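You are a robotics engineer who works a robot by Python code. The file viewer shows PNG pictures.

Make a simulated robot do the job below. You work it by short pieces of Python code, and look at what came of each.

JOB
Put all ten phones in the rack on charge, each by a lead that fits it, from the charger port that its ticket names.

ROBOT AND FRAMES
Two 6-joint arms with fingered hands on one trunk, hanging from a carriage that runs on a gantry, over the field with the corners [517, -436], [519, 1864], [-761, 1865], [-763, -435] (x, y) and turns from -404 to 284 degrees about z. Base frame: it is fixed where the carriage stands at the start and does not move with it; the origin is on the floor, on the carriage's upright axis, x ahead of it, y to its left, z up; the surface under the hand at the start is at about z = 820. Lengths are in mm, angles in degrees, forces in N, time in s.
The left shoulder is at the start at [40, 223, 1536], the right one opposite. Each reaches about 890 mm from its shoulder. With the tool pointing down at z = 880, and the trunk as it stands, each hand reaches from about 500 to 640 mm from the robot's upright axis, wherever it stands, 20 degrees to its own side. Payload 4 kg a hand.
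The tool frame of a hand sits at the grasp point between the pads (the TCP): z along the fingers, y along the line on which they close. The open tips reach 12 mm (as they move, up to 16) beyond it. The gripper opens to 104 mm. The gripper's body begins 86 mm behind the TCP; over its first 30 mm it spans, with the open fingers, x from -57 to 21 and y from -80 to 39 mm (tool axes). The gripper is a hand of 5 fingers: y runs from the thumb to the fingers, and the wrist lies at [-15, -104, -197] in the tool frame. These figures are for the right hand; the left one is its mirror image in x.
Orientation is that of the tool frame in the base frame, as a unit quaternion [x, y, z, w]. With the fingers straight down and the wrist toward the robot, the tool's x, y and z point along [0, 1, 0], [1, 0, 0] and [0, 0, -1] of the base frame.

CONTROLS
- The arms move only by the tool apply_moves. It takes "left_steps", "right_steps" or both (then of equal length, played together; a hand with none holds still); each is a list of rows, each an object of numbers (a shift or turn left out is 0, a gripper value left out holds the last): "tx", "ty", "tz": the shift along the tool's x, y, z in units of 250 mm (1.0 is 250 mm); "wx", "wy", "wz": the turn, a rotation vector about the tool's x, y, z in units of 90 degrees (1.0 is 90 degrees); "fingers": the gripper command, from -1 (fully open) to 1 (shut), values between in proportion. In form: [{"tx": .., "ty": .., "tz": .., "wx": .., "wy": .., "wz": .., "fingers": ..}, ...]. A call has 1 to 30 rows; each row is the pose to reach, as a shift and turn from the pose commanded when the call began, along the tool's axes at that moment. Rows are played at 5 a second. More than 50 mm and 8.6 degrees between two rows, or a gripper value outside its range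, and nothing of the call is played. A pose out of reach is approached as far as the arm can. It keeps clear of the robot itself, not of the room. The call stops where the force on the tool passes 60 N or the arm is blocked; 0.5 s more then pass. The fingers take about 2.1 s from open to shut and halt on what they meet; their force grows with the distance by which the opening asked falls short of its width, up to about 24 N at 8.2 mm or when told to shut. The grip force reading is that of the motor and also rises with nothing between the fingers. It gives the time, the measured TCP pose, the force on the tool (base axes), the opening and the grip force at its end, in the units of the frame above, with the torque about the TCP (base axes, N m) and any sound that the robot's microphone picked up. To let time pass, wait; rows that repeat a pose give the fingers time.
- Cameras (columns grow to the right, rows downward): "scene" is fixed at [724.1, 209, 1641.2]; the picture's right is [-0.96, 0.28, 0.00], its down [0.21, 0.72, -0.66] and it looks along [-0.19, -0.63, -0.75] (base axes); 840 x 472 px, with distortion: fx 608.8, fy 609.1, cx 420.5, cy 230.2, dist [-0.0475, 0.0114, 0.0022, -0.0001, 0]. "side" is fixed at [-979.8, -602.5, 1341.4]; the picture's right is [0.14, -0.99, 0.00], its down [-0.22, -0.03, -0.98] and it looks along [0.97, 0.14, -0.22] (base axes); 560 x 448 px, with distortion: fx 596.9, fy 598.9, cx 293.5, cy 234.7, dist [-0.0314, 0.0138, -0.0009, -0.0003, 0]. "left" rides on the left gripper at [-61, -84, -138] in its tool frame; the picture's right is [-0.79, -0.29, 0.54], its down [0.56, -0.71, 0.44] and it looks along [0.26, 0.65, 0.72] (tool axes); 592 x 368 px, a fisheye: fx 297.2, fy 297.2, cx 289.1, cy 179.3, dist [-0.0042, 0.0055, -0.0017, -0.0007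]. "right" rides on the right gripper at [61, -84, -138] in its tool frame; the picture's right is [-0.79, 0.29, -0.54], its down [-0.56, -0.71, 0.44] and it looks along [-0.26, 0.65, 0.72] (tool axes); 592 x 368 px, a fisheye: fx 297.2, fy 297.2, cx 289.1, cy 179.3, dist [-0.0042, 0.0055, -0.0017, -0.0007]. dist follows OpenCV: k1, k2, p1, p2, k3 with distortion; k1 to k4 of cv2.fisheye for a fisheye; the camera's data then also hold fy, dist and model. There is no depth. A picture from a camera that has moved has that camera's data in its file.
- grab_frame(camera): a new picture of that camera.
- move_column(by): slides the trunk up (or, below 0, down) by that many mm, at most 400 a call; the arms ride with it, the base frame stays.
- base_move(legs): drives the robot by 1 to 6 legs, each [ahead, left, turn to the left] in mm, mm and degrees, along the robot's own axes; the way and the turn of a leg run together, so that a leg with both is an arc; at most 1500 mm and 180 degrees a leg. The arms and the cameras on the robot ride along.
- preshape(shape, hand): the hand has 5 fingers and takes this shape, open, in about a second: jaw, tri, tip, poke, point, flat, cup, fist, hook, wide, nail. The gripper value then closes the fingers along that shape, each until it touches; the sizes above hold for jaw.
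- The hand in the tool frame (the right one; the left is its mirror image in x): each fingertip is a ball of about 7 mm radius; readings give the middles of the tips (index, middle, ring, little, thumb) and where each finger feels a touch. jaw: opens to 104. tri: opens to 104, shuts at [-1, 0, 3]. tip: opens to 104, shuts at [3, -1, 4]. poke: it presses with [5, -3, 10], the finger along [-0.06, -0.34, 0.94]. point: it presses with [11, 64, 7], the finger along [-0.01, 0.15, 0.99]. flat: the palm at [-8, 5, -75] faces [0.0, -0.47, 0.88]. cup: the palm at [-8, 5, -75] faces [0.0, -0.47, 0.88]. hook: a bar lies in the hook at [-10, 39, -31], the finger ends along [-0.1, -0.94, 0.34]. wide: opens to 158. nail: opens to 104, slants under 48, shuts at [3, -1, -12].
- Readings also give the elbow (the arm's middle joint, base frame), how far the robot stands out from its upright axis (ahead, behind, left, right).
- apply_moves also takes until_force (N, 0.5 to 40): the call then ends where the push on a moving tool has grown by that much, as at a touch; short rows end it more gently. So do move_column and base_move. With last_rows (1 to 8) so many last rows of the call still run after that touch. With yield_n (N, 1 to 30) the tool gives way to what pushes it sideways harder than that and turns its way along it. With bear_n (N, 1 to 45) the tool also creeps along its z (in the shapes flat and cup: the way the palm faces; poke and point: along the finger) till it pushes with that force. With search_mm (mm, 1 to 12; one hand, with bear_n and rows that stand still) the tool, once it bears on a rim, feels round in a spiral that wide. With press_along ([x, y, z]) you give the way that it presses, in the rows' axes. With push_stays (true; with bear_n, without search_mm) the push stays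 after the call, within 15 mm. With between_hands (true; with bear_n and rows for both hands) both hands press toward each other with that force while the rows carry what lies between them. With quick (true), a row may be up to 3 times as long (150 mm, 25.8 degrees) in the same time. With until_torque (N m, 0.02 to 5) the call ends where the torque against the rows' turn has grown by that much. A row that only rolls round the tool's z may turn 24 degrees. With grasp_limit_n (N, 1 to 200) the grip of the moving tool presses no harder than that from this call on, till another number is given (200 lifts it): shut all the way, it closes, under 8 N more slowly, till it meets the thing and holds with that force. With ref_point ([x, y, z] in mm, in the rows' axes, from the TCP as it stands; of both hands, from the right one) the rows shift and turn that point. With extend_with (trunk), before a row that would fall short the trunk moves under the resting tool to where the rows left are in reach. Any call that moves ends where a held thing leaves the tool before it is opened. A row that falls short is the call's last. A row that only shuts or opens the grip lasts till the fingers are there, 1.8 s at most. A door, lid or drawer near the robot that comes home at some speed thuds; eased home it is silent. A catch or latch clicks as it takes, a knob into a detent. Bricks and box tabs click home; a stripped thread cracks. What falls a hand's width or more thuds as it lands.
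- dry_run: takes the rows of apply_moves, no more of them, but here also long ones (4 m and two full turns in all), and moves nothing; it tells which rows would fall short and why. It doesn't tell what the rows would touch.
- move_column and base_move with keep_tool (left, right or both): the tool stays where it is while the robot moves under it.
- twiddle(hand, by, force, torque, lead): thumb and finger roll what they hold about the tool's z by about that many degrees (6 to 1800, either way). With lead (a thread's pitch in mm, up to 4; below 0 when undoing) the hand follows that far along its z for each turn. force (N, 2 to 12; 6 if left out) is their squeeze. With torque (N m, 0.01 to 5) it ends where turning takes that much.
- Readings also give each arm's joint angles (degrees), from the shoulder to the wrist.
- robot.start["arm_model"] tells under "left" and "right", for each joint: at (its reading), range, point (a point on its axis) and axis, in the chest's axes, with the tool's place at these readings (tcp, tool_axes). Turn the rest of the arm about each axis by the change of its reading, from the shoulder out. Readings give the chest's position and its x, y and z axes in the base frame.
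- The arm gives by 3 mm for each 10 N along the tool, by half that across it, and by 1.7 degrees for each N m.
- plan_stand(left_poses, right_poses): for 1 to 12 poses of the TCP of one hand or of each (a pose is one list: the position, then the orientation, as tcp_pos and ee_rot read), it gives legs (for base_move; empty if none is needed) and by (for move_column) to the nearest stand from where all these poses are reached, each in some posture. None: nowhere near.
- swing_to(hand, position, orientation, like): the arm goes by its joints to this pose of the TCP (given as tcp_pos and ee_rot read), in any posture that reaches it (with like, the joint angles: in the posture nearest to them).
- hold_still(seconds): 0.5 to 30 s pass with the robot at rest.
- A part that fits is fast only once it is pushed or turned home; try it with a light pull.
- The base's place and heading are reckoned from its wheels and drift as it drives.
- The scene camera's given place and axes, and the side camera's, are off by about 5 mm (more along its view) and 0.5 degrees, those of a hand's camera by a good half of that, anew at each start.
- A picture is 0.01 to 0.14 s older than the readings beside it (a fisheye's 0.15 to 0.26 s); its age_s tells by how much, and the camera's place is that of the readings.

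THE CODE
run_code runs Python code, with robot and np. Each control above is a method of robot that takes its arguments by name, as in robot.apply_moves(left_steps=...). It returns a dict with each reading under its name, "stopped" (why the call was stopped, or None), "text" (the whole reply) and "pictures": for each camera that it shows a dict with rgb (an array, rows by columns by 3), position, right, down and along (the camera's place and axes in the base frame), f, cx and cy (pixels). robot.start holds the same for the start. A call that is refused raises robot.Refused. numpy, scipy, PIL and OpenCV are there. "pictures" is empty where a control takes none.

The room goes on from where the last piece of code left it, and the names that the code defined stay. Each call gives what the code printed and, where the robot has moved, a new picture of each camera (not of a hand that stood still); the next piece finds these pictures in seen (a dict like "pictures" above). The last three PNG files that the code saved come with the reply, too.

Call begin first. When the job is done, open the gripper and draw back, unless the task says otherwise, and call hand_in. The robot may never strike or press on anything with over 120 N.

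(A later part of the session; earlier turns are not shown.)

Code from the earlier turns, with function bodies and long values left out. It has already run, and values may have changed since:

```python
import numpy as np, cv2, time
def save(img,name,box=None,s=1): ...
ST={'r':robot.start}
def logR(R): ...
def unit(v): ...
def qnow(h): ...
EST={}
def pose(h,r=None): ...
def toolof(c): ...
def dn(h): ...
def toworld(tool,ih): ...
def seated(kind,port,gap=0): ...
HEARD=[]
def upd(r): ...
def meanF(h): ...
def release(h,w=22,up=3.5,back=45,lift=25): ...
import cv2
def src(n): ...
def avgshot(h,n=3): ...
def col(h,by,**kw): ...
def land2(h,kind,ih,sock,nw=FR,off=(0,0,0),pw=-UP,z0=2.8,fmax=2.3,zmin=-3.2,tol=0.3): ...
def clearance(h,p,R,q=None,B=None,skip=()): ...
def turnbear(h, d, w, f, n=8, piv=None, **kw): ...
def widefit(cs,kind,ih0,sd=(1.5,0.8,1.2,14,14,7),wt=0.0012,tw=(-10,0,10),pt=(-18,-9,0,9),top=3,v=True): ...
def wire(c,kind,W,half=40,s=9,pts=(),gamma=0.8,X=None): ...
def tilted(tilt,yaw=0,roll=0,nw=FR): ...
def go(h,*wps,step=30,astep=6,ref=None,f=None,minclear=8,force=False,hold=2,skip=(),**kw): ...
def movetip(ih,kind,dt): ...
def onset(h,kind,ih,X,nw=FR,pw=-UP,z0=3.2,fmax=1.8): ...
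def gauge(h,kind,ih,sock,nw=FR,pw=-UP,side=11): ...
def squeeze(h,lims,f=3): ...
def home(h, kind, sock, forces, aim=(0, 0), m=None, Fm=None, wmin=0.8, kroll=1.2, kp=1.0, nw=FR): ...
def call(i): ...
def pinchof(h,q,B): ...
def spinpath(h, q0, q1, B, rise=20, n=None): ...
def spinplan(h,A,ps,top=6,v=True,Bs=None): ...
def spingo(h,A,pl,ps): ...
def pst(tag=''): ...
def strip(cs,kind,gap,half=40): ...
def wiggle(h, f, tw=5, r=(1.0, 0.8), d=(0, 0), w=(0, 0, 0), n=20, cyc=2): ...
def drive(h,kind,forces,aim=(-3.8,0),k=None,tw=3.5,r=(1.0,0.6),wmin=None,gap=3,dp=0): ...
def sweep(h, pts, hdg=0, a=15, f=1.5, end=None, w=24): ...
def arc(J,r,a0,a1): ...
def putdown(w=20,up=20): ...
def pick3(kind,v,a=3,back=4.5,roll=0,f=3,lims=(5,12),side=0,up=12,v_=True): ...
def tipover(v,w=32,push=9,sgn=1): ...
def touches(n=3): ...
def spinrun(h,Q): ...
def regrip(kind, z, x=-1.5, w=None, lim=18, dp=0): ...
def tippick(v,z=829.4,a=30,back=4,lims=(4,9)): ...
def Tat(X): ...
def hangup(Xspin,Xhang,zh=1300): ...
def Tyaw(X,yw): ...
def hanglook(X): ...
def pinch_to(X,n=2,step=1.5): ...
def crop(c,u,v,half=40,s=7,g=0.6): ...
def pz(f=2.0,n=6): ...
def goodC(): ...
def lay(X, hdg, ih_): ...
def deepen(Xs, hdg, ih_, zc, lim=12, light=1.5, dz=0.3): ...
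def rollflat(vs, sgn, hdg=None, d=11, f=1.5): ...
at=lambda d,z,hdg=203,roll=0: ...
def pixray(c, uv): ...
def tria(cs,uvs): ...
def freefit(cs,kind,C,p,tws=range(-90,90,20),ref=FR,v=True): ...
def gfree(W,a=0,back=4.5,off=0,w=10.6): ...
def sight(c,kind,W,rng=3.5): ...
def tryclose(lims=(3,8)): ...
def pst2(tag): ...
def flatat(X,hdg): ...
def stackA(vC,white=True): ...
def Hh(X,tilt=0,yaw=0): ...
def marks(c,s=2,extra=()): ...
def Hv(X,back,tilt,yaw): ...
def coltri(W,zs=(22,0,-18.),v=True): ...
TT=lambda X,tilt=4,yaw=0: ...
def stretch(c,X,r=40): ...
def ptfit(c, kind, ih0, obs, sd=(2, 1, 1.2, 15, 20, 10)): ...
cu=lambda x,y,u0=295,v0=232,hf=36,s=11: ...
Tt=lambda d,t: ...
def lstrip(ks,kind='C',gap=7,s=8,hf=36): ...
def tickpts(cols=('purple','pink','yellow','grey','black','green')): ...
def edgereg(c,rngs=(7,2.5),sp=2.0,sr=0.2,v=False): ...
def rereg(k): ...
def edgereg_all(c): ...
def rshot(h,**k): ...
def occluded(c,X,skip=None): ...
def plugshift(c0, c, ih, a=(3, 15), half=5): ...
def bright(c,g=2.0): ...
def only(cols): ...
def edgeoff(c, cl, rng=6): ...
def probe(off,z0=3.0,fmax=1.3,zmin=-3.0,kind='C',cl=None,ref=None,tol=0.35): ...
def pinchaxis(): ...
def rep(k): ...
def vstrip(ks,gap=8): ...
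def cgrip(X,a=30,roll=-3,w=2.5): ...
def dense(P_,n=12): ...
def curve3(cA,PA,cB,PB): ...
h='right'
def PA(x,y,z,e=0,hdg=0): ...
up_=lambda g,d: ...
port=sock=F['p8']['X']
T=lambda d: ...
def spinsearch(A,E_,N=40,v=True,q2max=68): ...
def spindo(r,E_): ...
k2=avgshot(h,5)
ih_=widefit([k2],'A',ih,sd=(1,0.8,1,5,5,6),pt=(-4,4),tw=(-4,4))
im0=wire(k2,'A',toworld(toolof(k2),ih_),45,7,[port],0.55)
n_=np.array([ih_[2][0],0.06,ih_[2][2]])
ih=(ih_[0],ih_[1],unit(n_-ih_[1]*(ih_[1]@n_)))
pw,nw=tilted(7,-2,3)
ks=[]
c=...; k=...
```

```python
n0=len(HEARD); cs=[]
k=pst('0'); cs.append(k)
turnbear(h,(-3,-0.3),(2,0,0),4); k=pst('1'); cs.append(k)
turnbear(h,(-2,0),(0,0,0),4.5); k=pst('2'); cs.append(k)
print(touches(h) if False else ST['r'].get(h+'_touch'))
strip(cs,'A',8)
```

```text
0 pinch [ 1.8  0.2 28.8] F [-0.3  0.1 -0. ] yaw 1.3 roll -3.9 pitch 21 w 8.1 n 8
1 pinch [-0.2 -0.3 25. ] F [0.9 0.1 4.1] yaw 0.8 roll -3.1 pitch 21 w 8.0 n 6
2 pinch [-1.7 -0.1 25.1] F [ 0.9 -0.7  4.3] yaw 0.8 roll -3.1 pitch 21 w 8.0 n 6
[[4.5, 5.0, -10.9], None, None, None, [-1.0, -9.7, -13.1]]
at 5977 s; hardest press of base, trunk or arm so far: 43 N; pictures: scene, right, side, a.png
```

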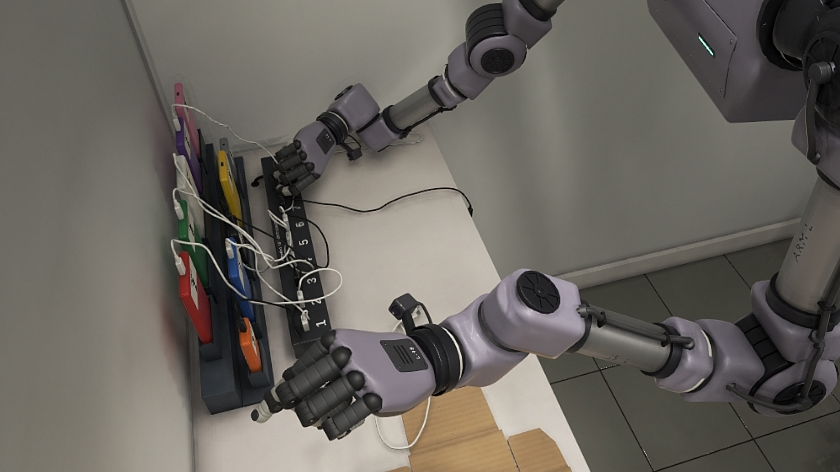

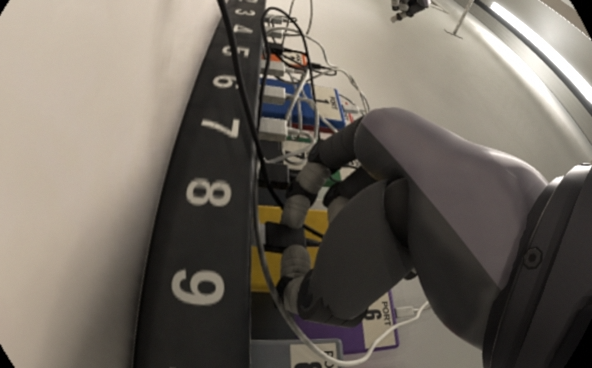

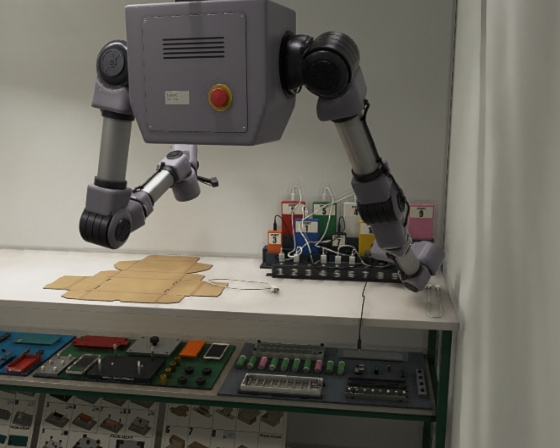

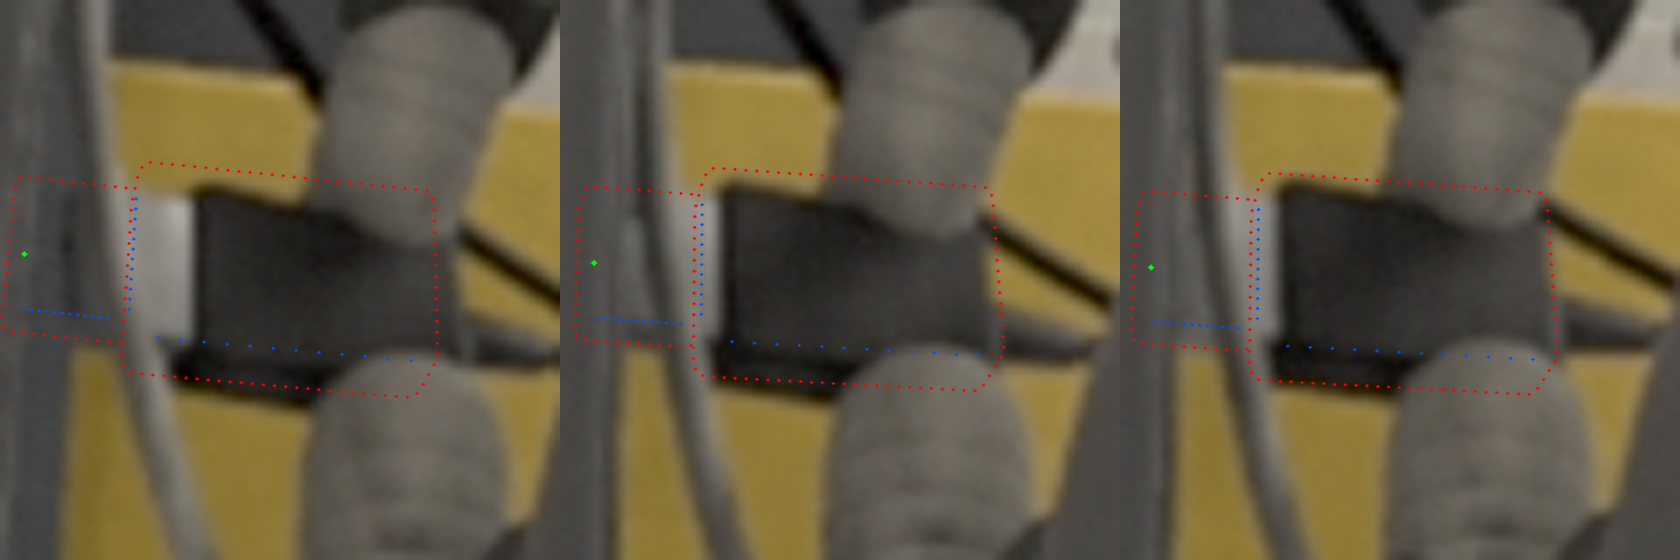

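```python
import inspect
print(src('call')); 
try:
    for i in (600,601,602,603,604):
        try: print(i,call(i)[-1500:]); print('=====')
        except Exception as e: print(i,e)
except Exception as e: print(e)
print(src('strip')); print(src('probe')); print(src('align3')); print(ih)
```

```text
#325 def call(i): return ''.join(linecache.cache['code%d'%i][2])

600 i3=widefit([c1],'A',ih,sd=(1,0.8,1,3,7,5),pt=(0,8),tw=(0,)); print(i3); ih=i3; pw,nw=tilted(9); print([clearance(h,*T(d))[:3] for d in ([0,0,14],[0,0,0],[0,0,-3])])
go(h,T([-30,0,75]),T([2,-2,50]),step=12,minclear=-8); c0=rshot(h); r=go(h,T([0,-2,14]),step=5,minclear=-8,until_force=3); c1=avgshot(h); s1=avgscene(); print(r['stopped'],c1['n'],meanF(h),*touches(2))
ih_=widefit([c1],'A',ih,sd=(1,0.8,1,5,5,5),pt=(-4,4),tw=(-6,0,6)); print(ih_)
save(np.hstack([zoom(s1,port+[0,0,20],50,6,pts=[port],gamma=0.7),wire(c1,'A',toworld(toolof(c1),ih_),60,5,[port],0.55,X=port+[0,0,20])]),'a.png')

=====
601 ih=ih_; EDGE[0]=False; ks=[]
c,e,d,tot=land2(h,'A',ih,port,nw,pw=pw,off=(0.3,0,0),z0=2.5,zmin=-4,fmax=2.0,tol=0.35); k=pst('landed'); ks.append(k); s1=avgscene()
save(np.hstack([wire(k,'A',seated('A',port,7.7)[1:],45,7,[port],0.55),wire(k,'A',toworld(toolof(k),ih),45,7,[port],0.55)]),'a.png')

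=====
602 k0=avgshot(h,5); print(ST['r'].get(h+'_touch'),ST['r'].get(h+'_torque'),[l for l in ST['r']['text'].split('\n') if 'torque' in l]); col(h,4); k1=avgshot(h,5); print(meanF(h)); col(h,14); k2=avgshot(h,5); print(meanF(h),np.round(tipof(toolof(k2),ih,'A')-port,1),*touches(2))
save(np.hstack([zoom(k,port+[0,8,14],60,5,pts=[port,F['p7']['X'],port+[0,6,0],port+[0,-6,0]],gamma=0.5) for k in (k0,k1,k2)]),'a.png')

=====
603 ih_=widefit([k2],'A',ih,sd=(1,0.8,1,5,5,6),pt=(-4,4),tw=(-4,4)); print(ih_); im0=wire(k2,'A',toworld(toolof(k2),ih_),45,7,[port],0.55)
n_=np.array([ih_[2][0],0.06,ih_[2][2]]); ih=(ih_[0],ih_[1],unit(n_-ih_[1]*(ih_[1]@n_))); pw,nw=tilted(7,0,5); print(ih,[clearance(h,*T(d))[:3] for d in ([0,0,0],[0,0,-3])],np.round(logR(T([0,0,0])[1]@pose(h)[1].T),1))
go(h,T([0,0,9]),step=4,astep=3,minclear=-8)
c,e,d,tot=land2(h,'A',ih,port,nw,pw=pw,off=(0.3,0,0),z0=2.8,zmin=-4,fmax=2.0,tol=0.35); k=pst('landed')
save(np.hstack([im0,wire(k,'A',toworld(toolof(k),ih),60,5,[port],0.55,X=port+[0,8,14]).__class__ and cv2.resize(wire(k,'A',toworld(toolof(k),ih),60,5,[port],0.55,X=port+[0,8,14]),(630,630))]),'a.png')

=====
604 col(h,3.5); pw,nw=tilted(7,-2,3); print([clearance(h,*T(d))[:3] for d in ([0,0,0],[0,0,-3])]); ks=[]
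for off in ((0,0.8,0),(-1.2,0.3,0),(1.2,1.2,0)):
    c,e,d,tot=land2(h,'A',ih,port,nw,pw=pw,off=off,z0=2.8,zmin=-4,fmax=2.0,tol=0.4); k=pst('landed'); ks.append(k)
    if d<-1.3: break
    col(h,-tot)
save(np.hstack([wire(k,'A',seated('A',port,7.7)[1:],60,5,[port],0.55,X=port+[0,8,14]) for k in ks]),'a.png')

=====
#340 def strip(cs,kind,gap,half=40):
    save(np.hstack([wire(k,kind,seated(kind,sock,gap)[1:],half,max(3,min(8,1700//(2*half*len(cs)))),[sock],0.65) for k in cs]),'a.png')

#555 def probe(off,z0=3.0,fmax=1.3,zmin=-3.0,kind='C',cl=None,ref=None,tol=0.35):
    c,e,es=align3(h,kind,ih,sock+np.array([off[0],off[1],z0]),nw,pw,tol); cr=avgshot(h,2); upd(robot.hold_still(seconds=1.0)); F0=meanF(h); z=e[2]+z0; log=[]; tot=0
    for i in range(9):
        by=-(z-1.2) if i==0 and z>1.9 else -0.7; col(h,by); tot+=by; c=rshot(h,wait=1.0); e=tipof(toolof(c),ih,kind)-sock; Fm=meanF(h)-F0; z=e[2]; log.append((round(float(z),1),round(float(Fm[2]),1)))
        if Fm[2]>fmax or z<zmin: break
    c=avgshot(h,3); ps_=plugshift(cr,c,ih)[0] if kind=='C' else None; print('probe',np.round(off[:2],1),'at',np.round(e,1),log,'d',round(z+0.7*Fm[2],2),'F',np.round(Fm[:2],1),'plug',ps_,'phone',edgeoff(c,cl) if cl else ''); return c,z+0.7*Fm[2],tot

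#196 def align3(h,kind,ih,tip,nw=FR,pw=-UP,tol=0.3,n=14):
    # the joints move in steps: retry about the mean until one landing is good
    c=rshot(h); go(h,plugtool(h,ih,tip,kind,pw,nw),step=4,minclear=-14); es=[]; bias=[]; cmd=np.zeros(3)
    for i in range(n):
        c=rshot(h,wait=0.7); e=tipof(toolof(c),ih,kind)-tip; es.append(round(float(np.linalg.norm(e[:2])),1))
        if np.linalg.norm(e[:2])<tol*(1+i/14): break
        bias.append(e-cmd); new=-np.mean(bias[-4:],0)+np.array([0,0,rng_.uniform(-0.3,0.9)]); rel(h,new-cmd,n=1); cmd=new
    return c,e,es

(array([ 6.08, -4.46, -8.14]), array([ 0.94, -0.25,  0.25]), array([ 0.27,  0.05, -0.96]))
at 5977 s; hardest press of base, trunk or arm so far: 43 N; pictures: none, as the robot has not moved
```

```python
cs=[]
wiggle(h,5,tw=4,r=(1.2,1.2),d=(0,0.5),w=(1,0,0)); k=pst('5'); cs.append(k)
wiggle(h,7,tw=4,r=(1.2,1.2),d=(-0.5,0),w=(0,0,0)); k=pst('7'); cs.append(k)
print(HEARD[n0:],ST['r'].get(h+'_touch'))
save(np.hstack([wire(k,'A',seated('A',port,8)[1:],60,6,[port],0.55,X=port+[0,8,14]) for k in cs]),'a.png')
```

```text
5 pinch [-1.8  0.6 22.5] F [ 1.3 -0.   4. ] yaw 0.5 roll -2.2 pitch 21 w 7.1 n 7
7 pinch [-1.8  1.  22.1] F [ 1.1 -0.6  5. ] yaw -5.3 roll -4.4 pitch 21 w 7.1 n 6
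[] [[5.3, 4.6, -11.1], None, None, None, [-1.2, -9.7, -10.3]]
at 5983 s; hardest press of base, trunk or arm so far: 43 N; pictures: scene, right, side, a.png
```

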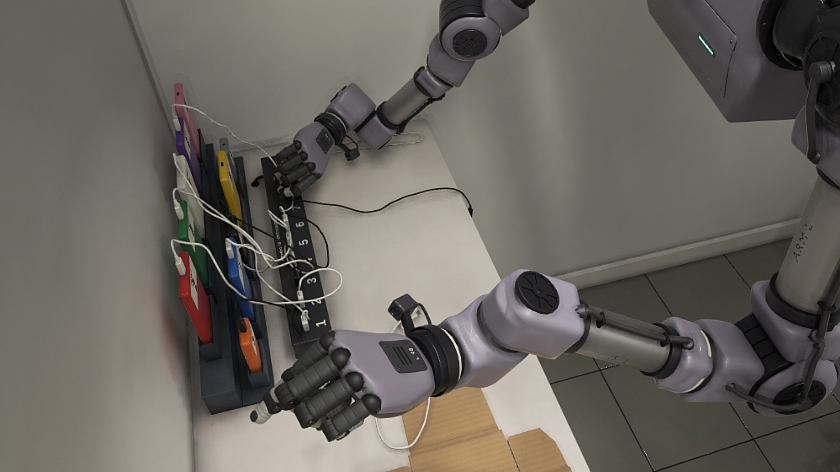

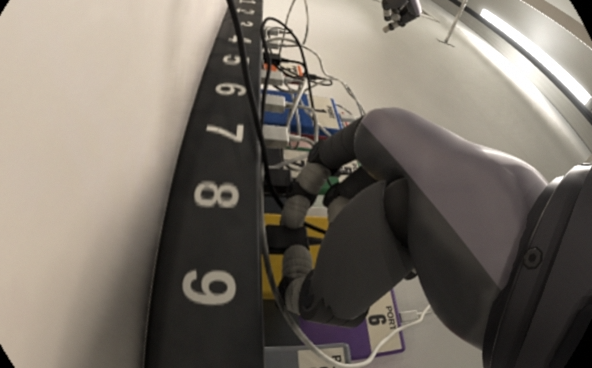

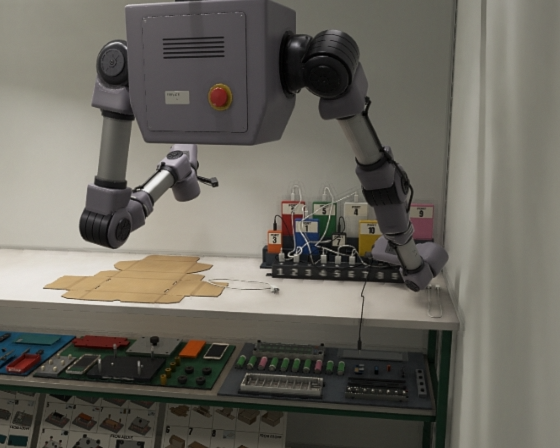

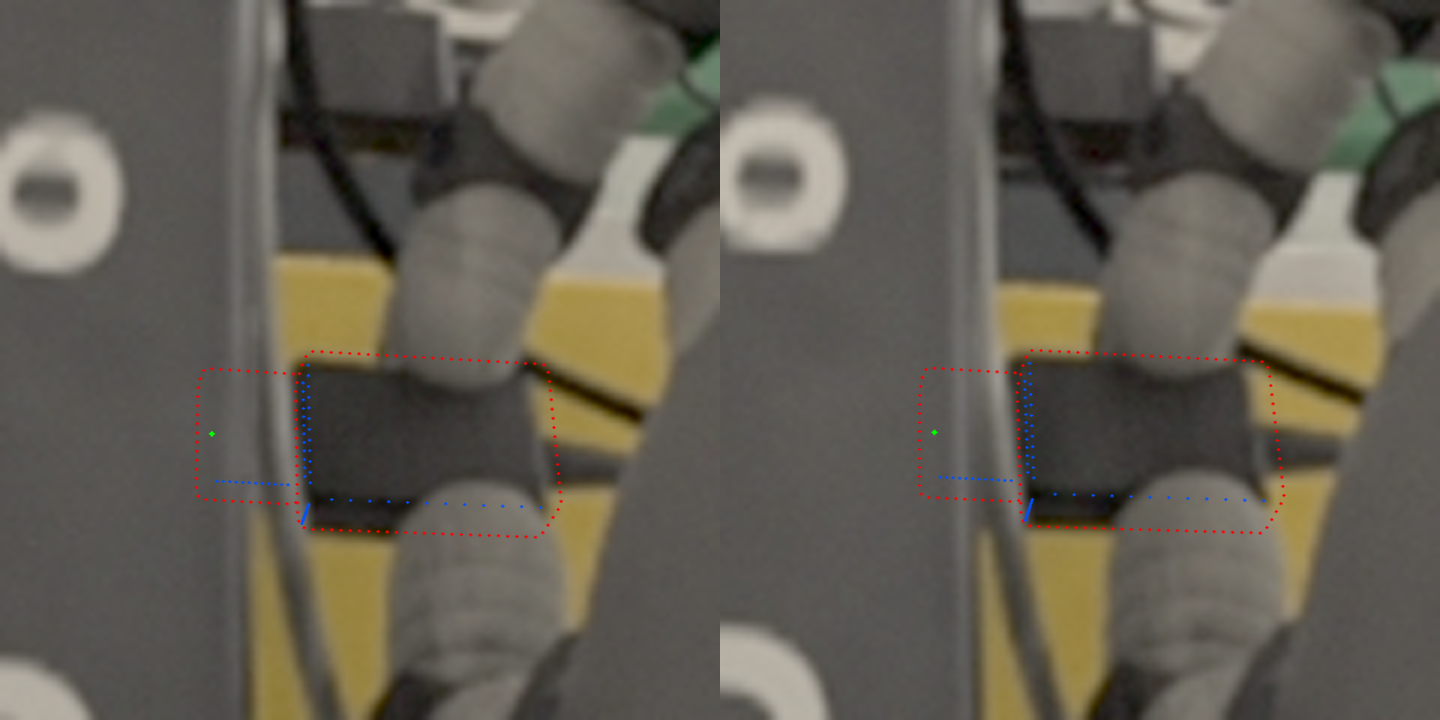

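```python
cs=[]
wiggle(h,9.5,tw=3.5,r=(1.0,0.8),d=(-0.8,-0.5),w=(1,0,3)); k=pst('9.5'); cs.append(k)
print(HEARD[n0:],ST['r'].get(h+'_touch'),ST['r']['stopped'], clearance(h,*pose(h))[:3], qnow(h) if False else '')
save(np.hstack([wire(k,'A',seated('A',port,7)[1:],60,6,[port],0.55,X=port+[0,8,14]) for k in cs]),'a.png')
```

```text
9.5 pinch [-3.3  1.5 22.4] F [ 2.2 -0.6  2.5] yaw -5.8 roll -4.5 pitch 21 w 6.8 n 7
[] [[5.3, 4.5, -11.6], None, None, None, [-0.1, -10.1, -11.2]] None (-9.4, 'wally', 3)
at 5985 s; hardest press of base, trunk or arm so far: 43 N; pictures: scene, side, a.png
```

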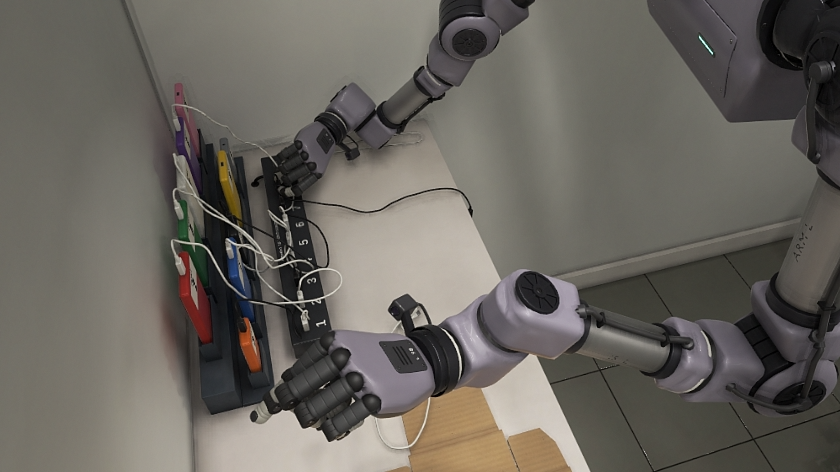

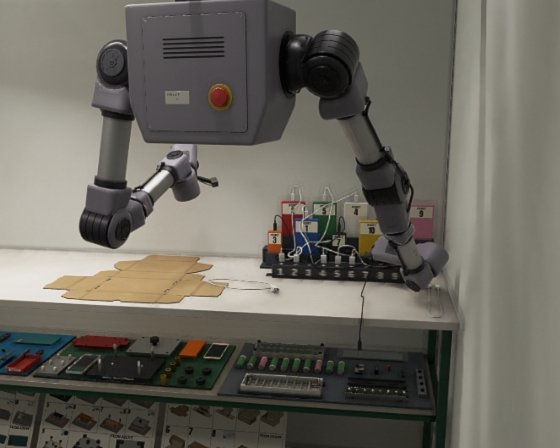

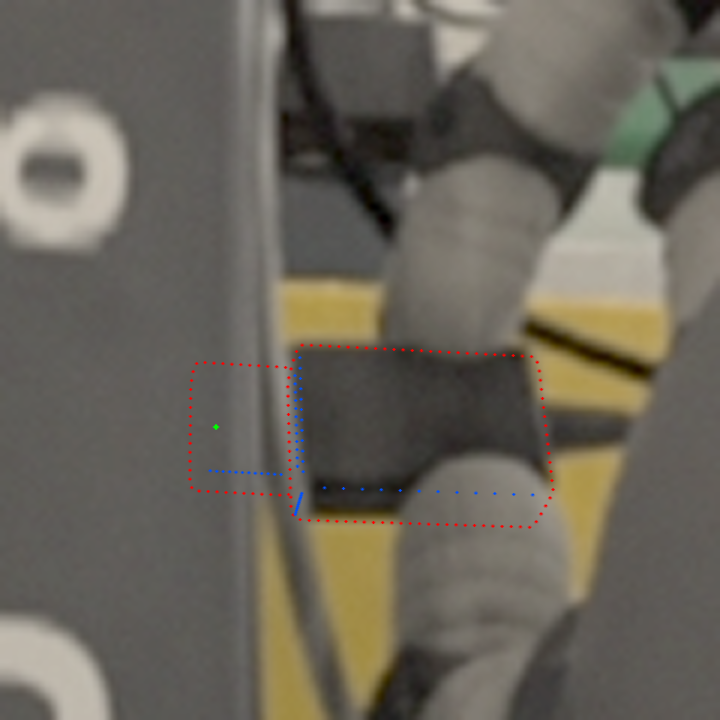

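```python
r=ST['r']; print(r['text']); print(src('clearance')); print(robot.start['arm_model']['right'] if False else [ (j['range']) for j in robot.start['arm_model']['right']['joints']] if 'joints' in robot.start['arm_model']['right'] else robot.start['arm_model']['right'])
print(src('upd'))
```

```text
time_s: 5984.6
left_tcp_pos: [780.1, -38.9, 1161.6]
left_ee_rot: [0.473, 0.64, 0.475, 0.375]
left_contact_force: [0.1, 0.0, 0.1]
left_mean force: [-0.2, -0.12, -0.09]
left_moment: [-0.02, -0.01, 0.0]
left_grip_width: 0.3
left_grip_force: 0.0
left_shape: poke
left_fingertips: [[-4.9, -0.1, 2.9], [10.6, -4.6, -47.6], [26.3, -7.1, -55.8], [42.1, -10.1, -62.1], [-6.4, -2.8, -41.9]]
left_joint angles: [-10.0, 10.2, 0.0, 125.5, 101.0, 30.3, -101.2]
left_elbow: [258.1, 1.9, 1066.8]
right_tcp_pos: [751.1, -611.4, 883.2]
right_ee_rot: [0.082, 0.819, 0.158, 0.545]
right_contact_force: [1.9, -0.6, 2.3]
right_mean force: [2.15, -0.64, 2.48]
right_moment: [-0.04, -0.01, 0.0]
right_grip_width: 6.8
right_grip_force: 12.1
right_shape: nail
right_fingertips: [[6.8, 8.8, -10.7], [-10.2, -3.1, -58.4], [-27.6, -3.5, -65.5], [-43.3, -8.1, -70.1], [-3.5, -13.9, -13.3]]
right_touch: [[5.3, 4.5, -11.6], -, -, -, [-0.1, -10.1, -11.2]]
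right_joint angles: [35.1, 13.1, 0.0, 2.0, -64.3, 77.7, -21.7]
right_elbow: [401.2, -617.9, 1149.2]
trunk travel left (down, up): [-578.0, 222.0]
robot x, y, heading: [202.3, -276.5, -9.9]
stands out: [609.0, 94.0, 374.0, 454.0]
chest position: [198.8, -275.9, 1406.2]
chest axes: [[0.9849, -0.1732, 0.0005], [0.1732, 0.9849, -0.0001], [-0.0005, 0.0002, 1.0]]
hardest press of base, trunk or arm so far: 43 N
stops so far: 1
#204 def clearance(h,p,R,q=None,B=None,skip=()):
    best=_clear0(h,p,R,q,B,skip)
    if OTH.get(h) is not None and 'hand' not in skip:
        C,r=spheres(h,p,R,q,B); Co,ro=OTH[h]; d=np.linalg.norm(C[:,None]-Co[None],axis=2)-r[:,None]-ro[None]; i,j=np.unravel_index(d.argmin(),d.shape)
        if d[i,j]<best[0]: best=(round(float(d[i,j]),1),'hand%d'%j,int(i))
    return best

{'at': [-11.14, 43.13, 0.0, 107.01, 33.76, -55.28, 14.04], 'range': [[-66.0, 170.0], [-23.0, 147.0], [0.0, 0.0], [2.0, 144.0], [-164.0, 164.0], [-115.0, 115.0], [-172.0, 172.0]], 'point': [[40.0, -152.3, 0.0], [40.0, -223.0, 0.0], [25.4, -293.6, -73.9], [21.2, -458.3, -252.2], [122.6, -458.3, -272.2], [340.5, -477.0, -257.9], [373.6, -477.0, -301.9]], 'axis': [[0.0, -1.0, 0.0], [-0.9812, 0.0, 0.1932], [0.0, 0.0, 0.0], [0.1321, -0.7297, 0.6708], [0.9795, 0.2, 0.0247], [0.1944, -0.97, 0.1457], [0.6015, 0.0005, -0.7989]], 'slides': [False, False, False, False, False, False, False], 'tcp': [444.8, -461.9, -455.2], 'tool_axes': [[-0.0006, 1.0, 0.0002], [1.0, 0.0006, -0.0004], [-0.0004, 0.0002, -1.0]]}
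#86 def upd(r):
    if 'left_tcp_pos' in r: ST['r']=r
    for l in r.get('text','').split('\n'):
        if 'heard' in l: print('>>',l,'t',r.get('time_s')); HEARD.append((r.get('time_s'),l))
    return r
at 5985 s; hardest press of base, trunk or arm so far: 43 N; pictures: none, as the robot has not moved
```

```python
for i in range(3):
    r=upd(robot.move_column(by=-6,keep_tool='right')); EST[h]=None; print(r['stopped'],r['right_joint angles'],r['right_contact_force'],r['right_tcp_pos'],r['chest position'])
k=pst('lowered'); print(clearance(h,*pose(h))[:3])
save(np.hstack([wire(k,'A',seated('A',port,7)[1:],60,6,[port],0.55,X=port+[0,8,14]) for k in [k]]),'a.png')
```

```text
None [31.4, 13.3, 0.0, 10.3, -64.5, 75.9, -17.2] [0.6, -0.7, 5.1] [752.8, -611.1, 883.2] [198.9, -277.3, 1399.9]
None [28.7, 13.6, 0.0, 16.6, -64.8, 74.4, -13.7] [1.2, -0.6, 4.8] [752.8, -611.1, 883.1] [198.2, -278.6, 1394.6]
None [26.5, 13.8, 0.0, 21.7, -65.0, 73.1, -10.9] [1.3, -0.7, 4.3] [752.7, -611.1, 883.1] [198.8, -276.6, 1388.4]
lowered pinch [-2.2  1.3 21.7] F [ 0.8 -0.2  4.9] yaw -5.9 roll -4.4 pitch 21 w 7.1 n 6
(-9.9, 'wally', 3)
at 5988 s; hardest press of base, trunk or arm so far: 43 N; pictures: scene, left, side, a.png
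```

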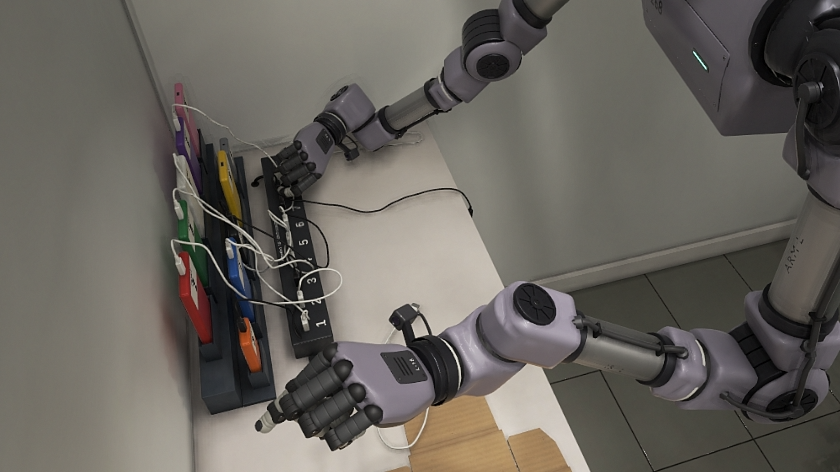

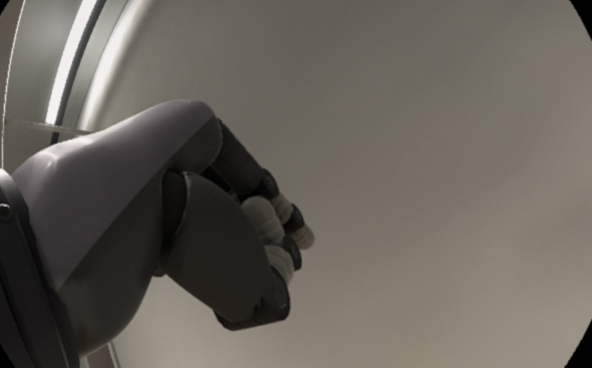

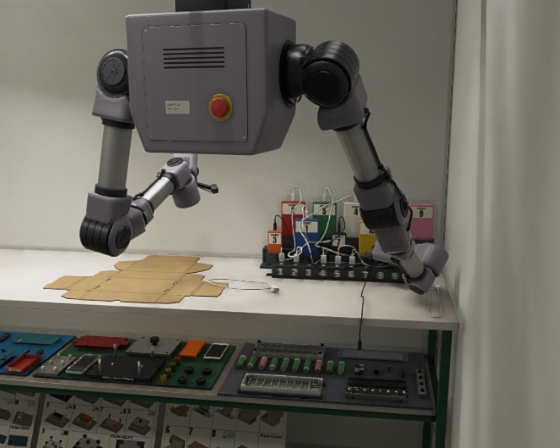

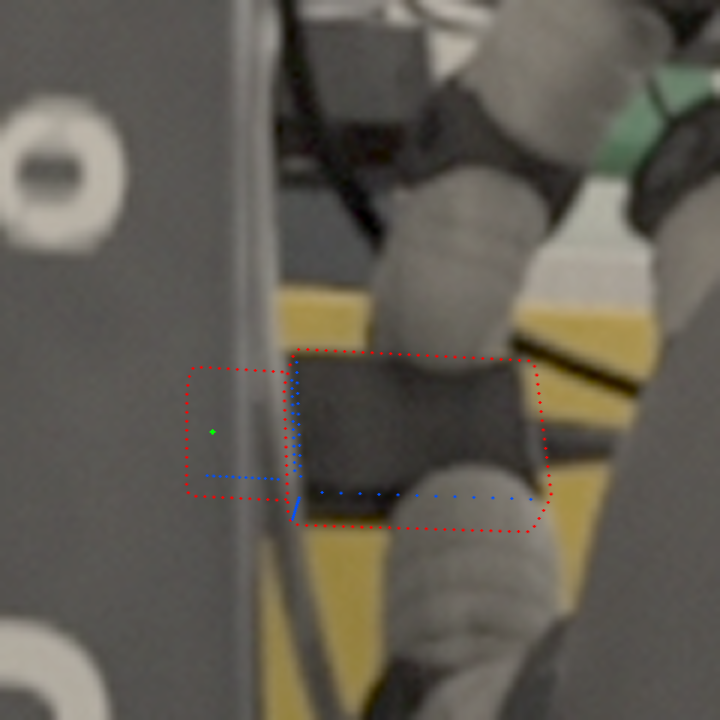

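```python
cs=[]
turnbear(h,(-0.5,-0.8),(1.5,0,-7),5); k=pst('back'); cs.append(k); print(clearance(h,*pose(h))[:3],ST['r']['right_joint angles'])
r=wiggle(h,9,tw=3,r=(1.0,0.7),d=(-1.0,0),w=(0,0,0)); print(r['stopped']); k=pst('9'); cs.append(k)
print(HEARD[n0:],ST['r'].get(h+'_touch'), clearance(h,*pose(h))[:3],ST['r']['right_joint angles'])
save(np.hstack([wire(k,'A',seated('A',port,7)[1:],60,6,[port],0.55,X=port+[0,8,14]) for k in cs]),'a.png')
```

```text
back pinch [-2.2  0.6 20.8] F [ 0.8 -0.   4.1] yaw -0.9 roll 1.1 pitch 21 w 7.0 n 8
(-3.5, 'table', 4) [20.5, 12.6, 0.0, 31.8, -60.1, 65.3, -8.3]
None
9 pinch [-3.6  0.9 19. ] F [0.7 0.2 7.5] yaw 2.8 roll -4.7 pitch 21 w 7.3 n 7
[] [[4.7, 4.7, -9.5], None, None, None, [-1.3, -10.0, -12.3]] (-6.6, 'table', 4) [20.5, 12.4, 0.0, 31.1, -59.8, 65.3, -9.1]
at 5996 s; hardest press of base, trunk or arm so far: 43 N; pictures: scene, right, side, a.png
```

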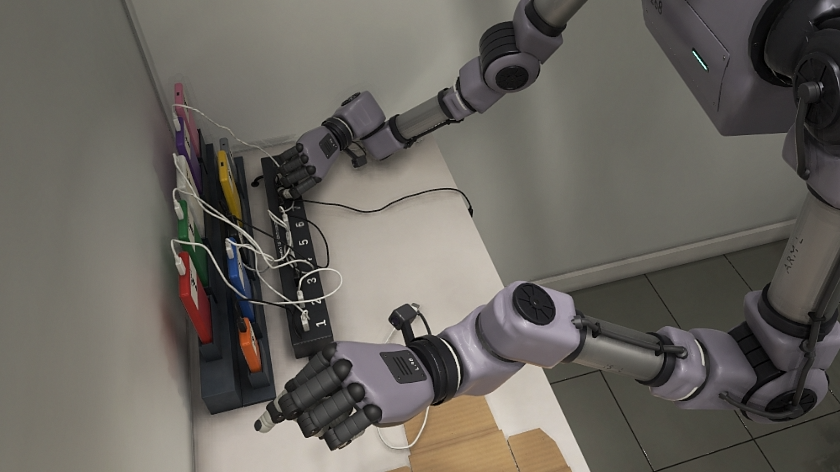

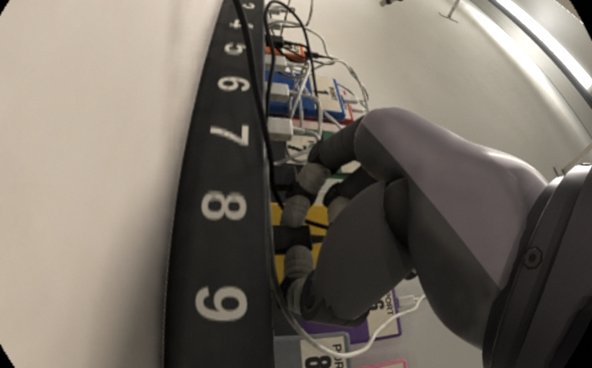

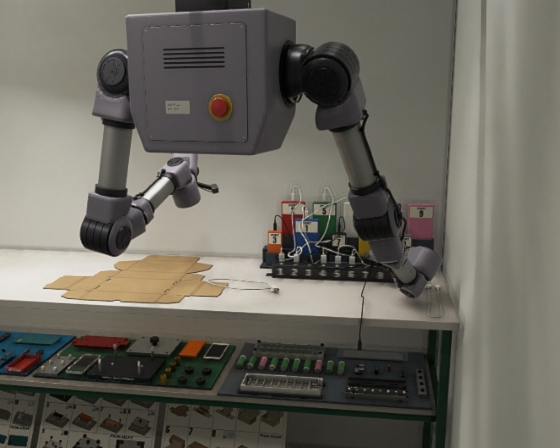

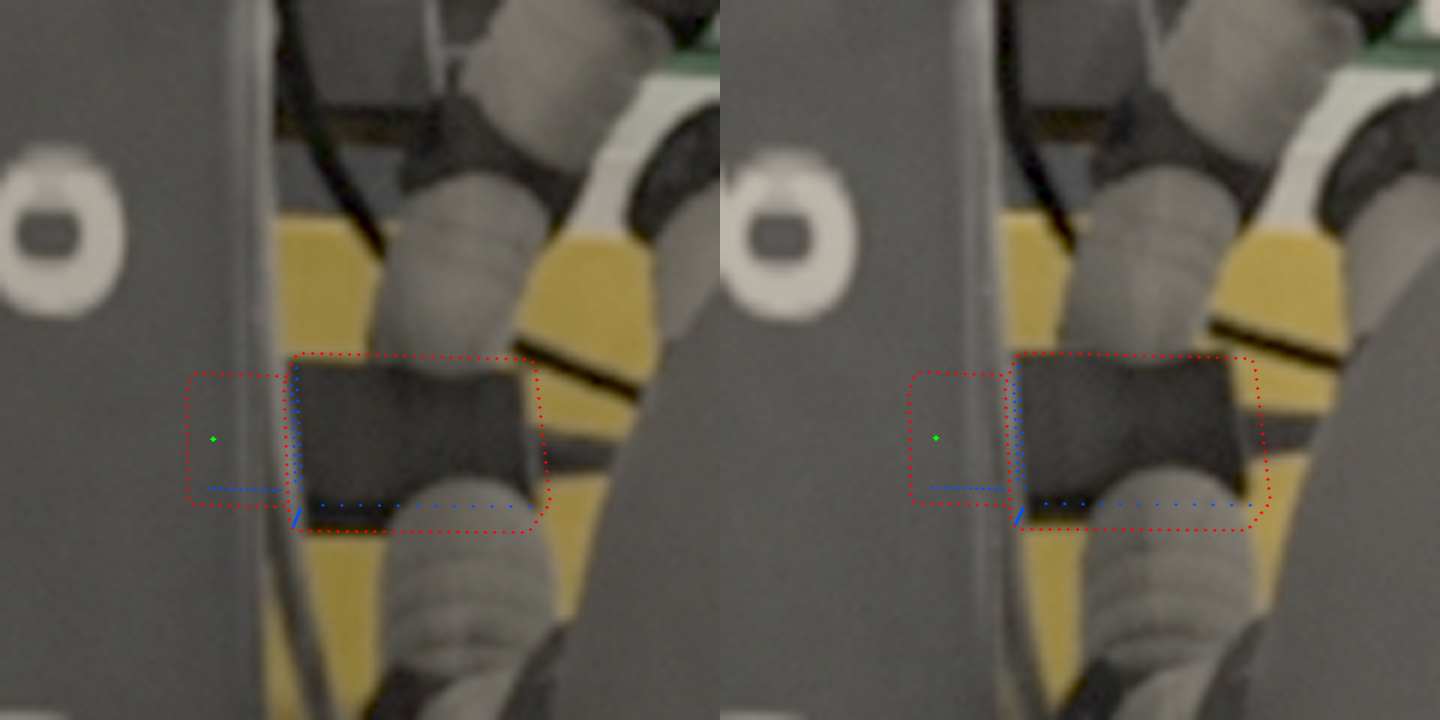

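```python
turnbear(h,(1,-0.3),(2,0,1.5),4); k=pst('x')
k=regrip('A',22.5,x=-1.5,w=19.5,dp=4); print(clearance(h,*pose(h))[:3],ST['r']['right_joint angles'])
save(np.hstack([wire(k,'A',seated('A',port,6)[1:],60,6,[port],0.55,X=port+[0,8,14]) for k in [k]]),'a.png')
```

```text
x pinch [-3.5  0.3 19.2] F [ 0.3 -0.2  5.1] yaw 0.7 roll -1.1 pitch 20 w 7.3 n 7
regrip pinch [-1.3 -0.8 22.1] F [-0.2  1.   0.2] yaw -0.6 roll 2.4 pitch 24 w 10.7 n 8
[[4.9, 6.9, -13.1], None, None, None, [1.8, -8.5, -13.3]]
(-0.6, 'wally', 3) [22.3, 13.4, 0.0, 30.2, -63.0, 66.1, -2.5]
at 6009 s; hardest press of base, trunk or arm so far: 43 N; pictures: scene, right, side, a.png
```

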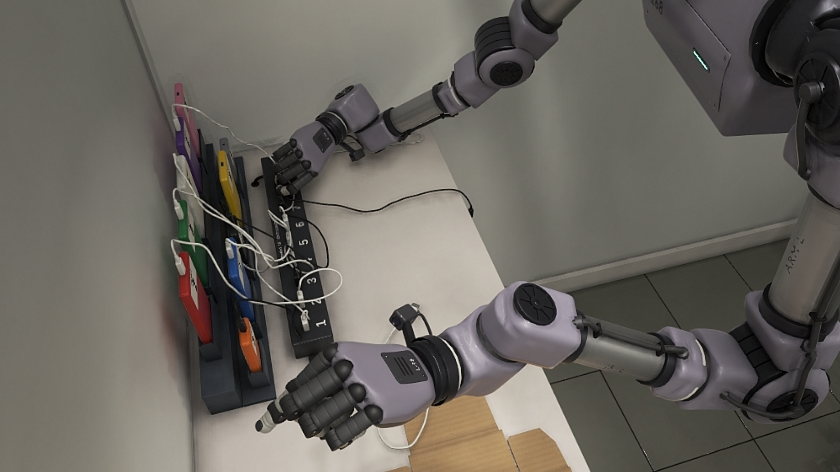

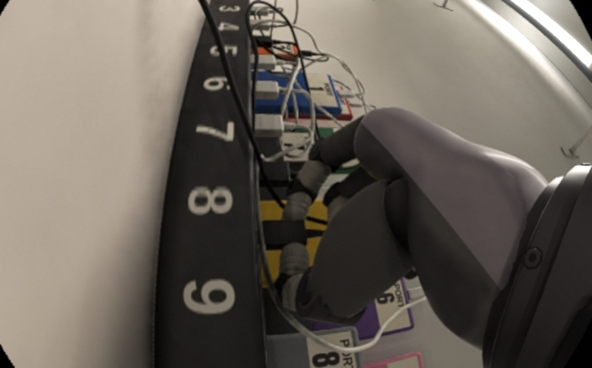

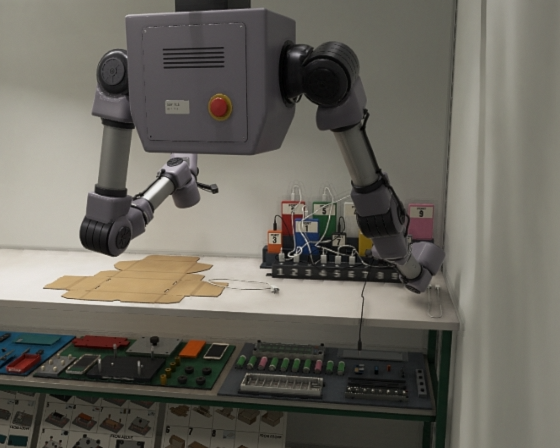

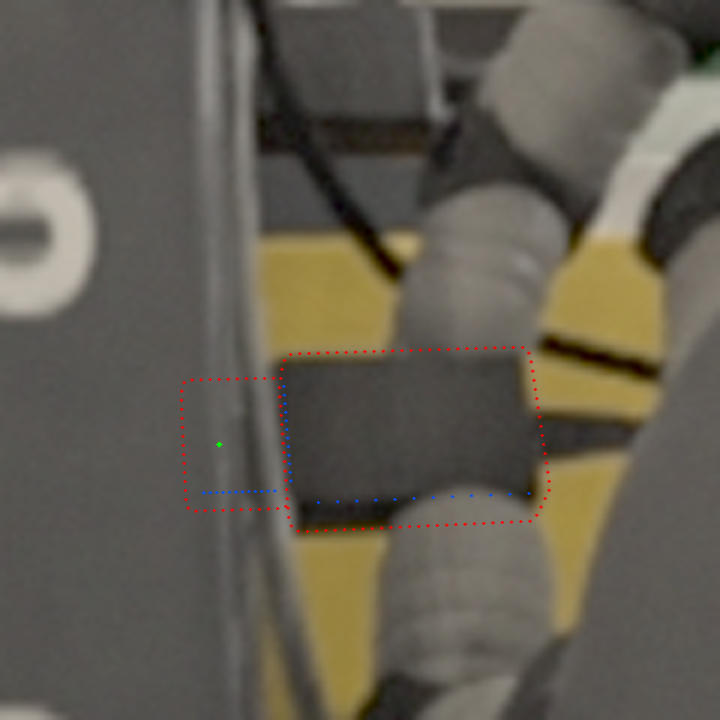

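```python
ok=drive(h,'A',(9,12,15),aim=(-1.3,0),k=k,tw=3,gap=1.5); print(ok,HEARD[n0:],ST['r']['right_joint angles'],clearance(h,*pose(h))[:3])
```

```text
9 pinch [-1.1 -0.1 19.7] F [-0.   2.3  8.4] yaw 0.4 roll -0.7 pitch 24 w 9.8 n 6
>> heard: snap t 6016.6
12 pinch [-1.5 -0.1 14.8] F [-0.6  2.9 12.1] yaw 0.0 roll -1.0 pitch 24 w 10.2 n 12
True [(6016.6, 'heard: snap')] [26.4, 12.8, 0.0, 19.9, -60.2, 70.5, -6.7] (-8.6, 'table', 4)
at 6017 s; hardest press of base, trunk or arm so far: 43 N; pictures: scene, right, side, a.png
```

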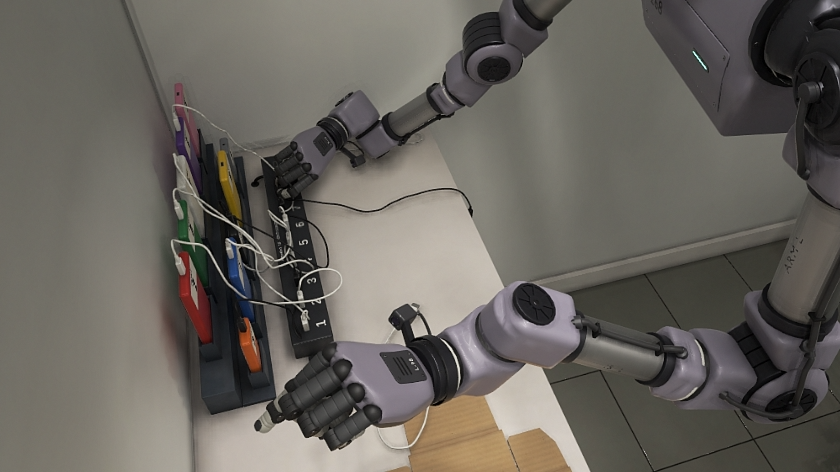

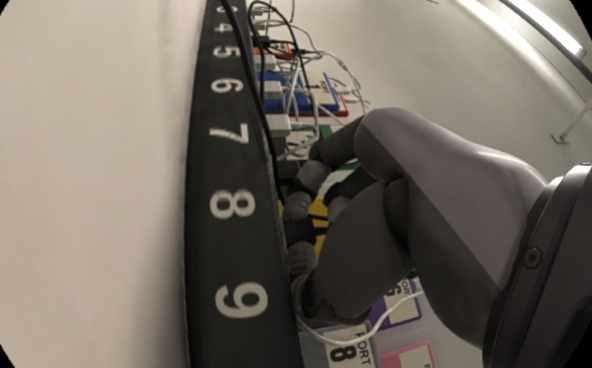

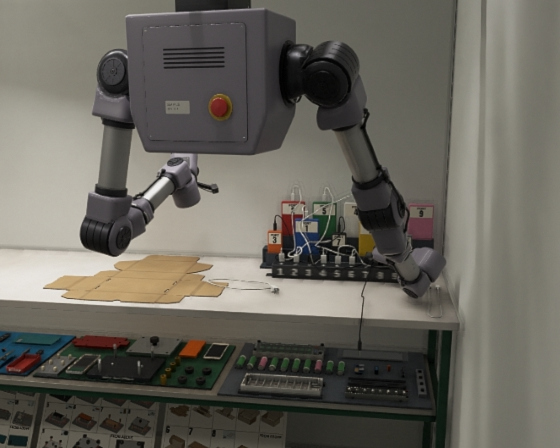

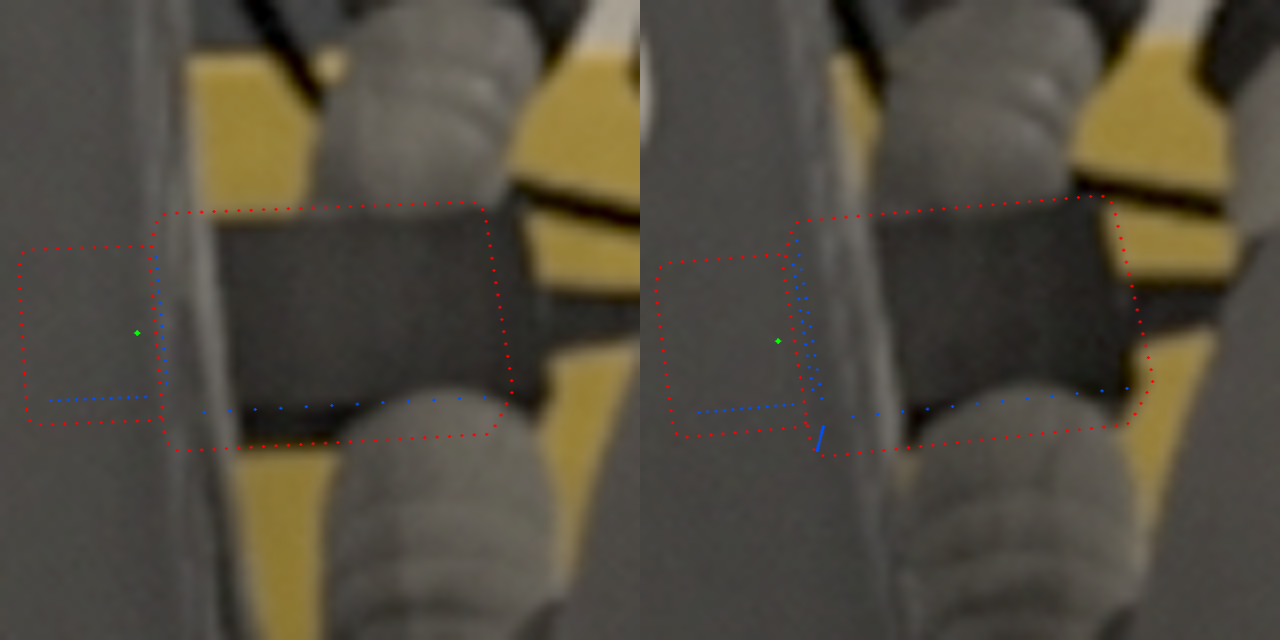

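```python
turnbear(h,(0,-0.3),(0,0,0),1.5); release(h,w=20,up=1.0,back=60,lift=40); c=avgshot(h); print(HEARD[n0:],meanF(h))
save(wire(c,'A',seated('A',port,1)[1:],70,6,[port],0.55),'a.png')
```

```text
r w 21.3 g 0.1 F [0.33, -0.45, 5.06] I [6.7, 17.3, -11.8] T [0.3, -17.3, -13.5] touch [[12.5, 36.4, -10.6], None, None, None, [3.4, -42.6, -16.5]] [] 
STOPPED stopped in row 3 (right hand): the force on the tool changed by as much as was asked; the commanded pose now lies on the row's line, as far along as the tool got
Traceback (most recent call last):
  File "code615", line 1, in <module>
    turnbear(h,(0,-0.3),(0,0,0),1.5); release(h,w=20,up=1.0,back=60,lift=40); c=avgshot(h); print(HEARD[n0:],meanF(h))
                                      ~~~~~~~^^^^^^^^^^^^^^^^^^^^^^^^^^^^^^^
  File "code93", line 11, in release
    if r['stopped']: raise RuntimeError('caught on the way back')
                     ^^^^^^^^^^^^^^^^^^^^^^^^^^^^^^^^^^^^^^^^^^^^
RuntimeError: caught on the way back
at 6023 s; hardest press of base, trunk or arm so far: 43 N; pictures: scene, right, side
```

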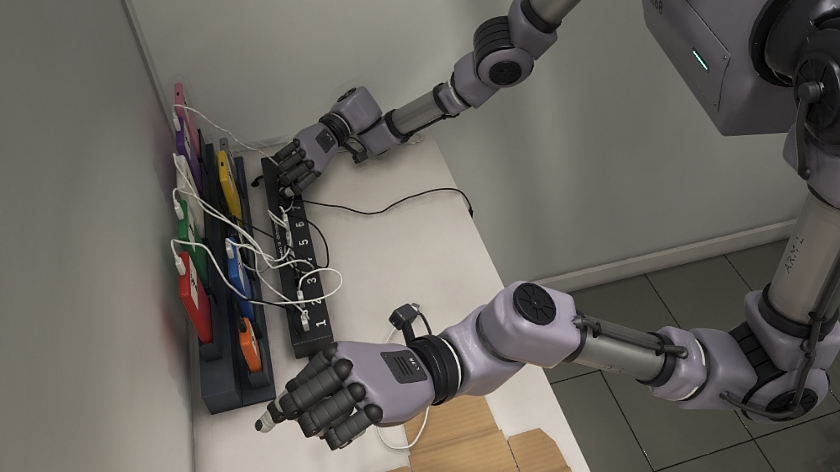

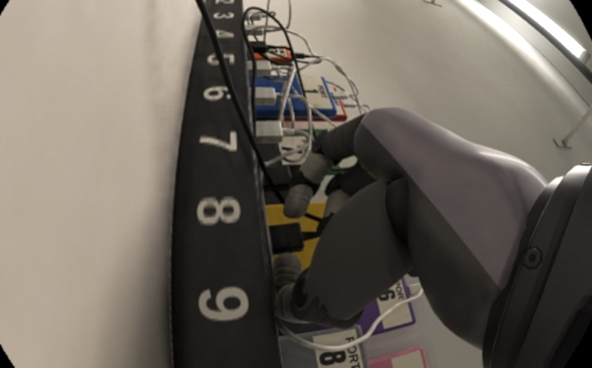

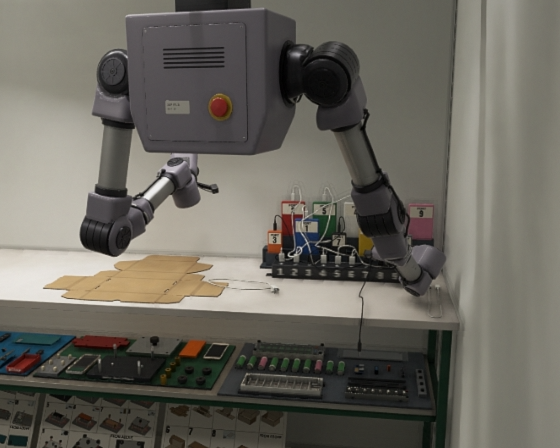

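```python
upd(robot.hold_still(seconds=0.7)); print(meanF(h),ST['r'].get(h+'_touch'),HEARD[n0:]); EST[h]=None
c=avgshot(h); print(np.round(np.array(c['tips'])-port,1))
save(wire(c,'A',seated('A',port,1)[1:],90,5,[port],0.55),'a.png')
```

```text
[-2.32 -0.4   6.46] [None, None, None, None, [4.1, -43.8, -16.2]] [(6016.6, 'heard: snap')]
[[ -6.3  17.2  22.5]
 [ -7.2 -16.4  11.7]]
at 6024 s; hardest press of base, trunk or arm so far: 43 N; pictures: scene, side, a.png
```

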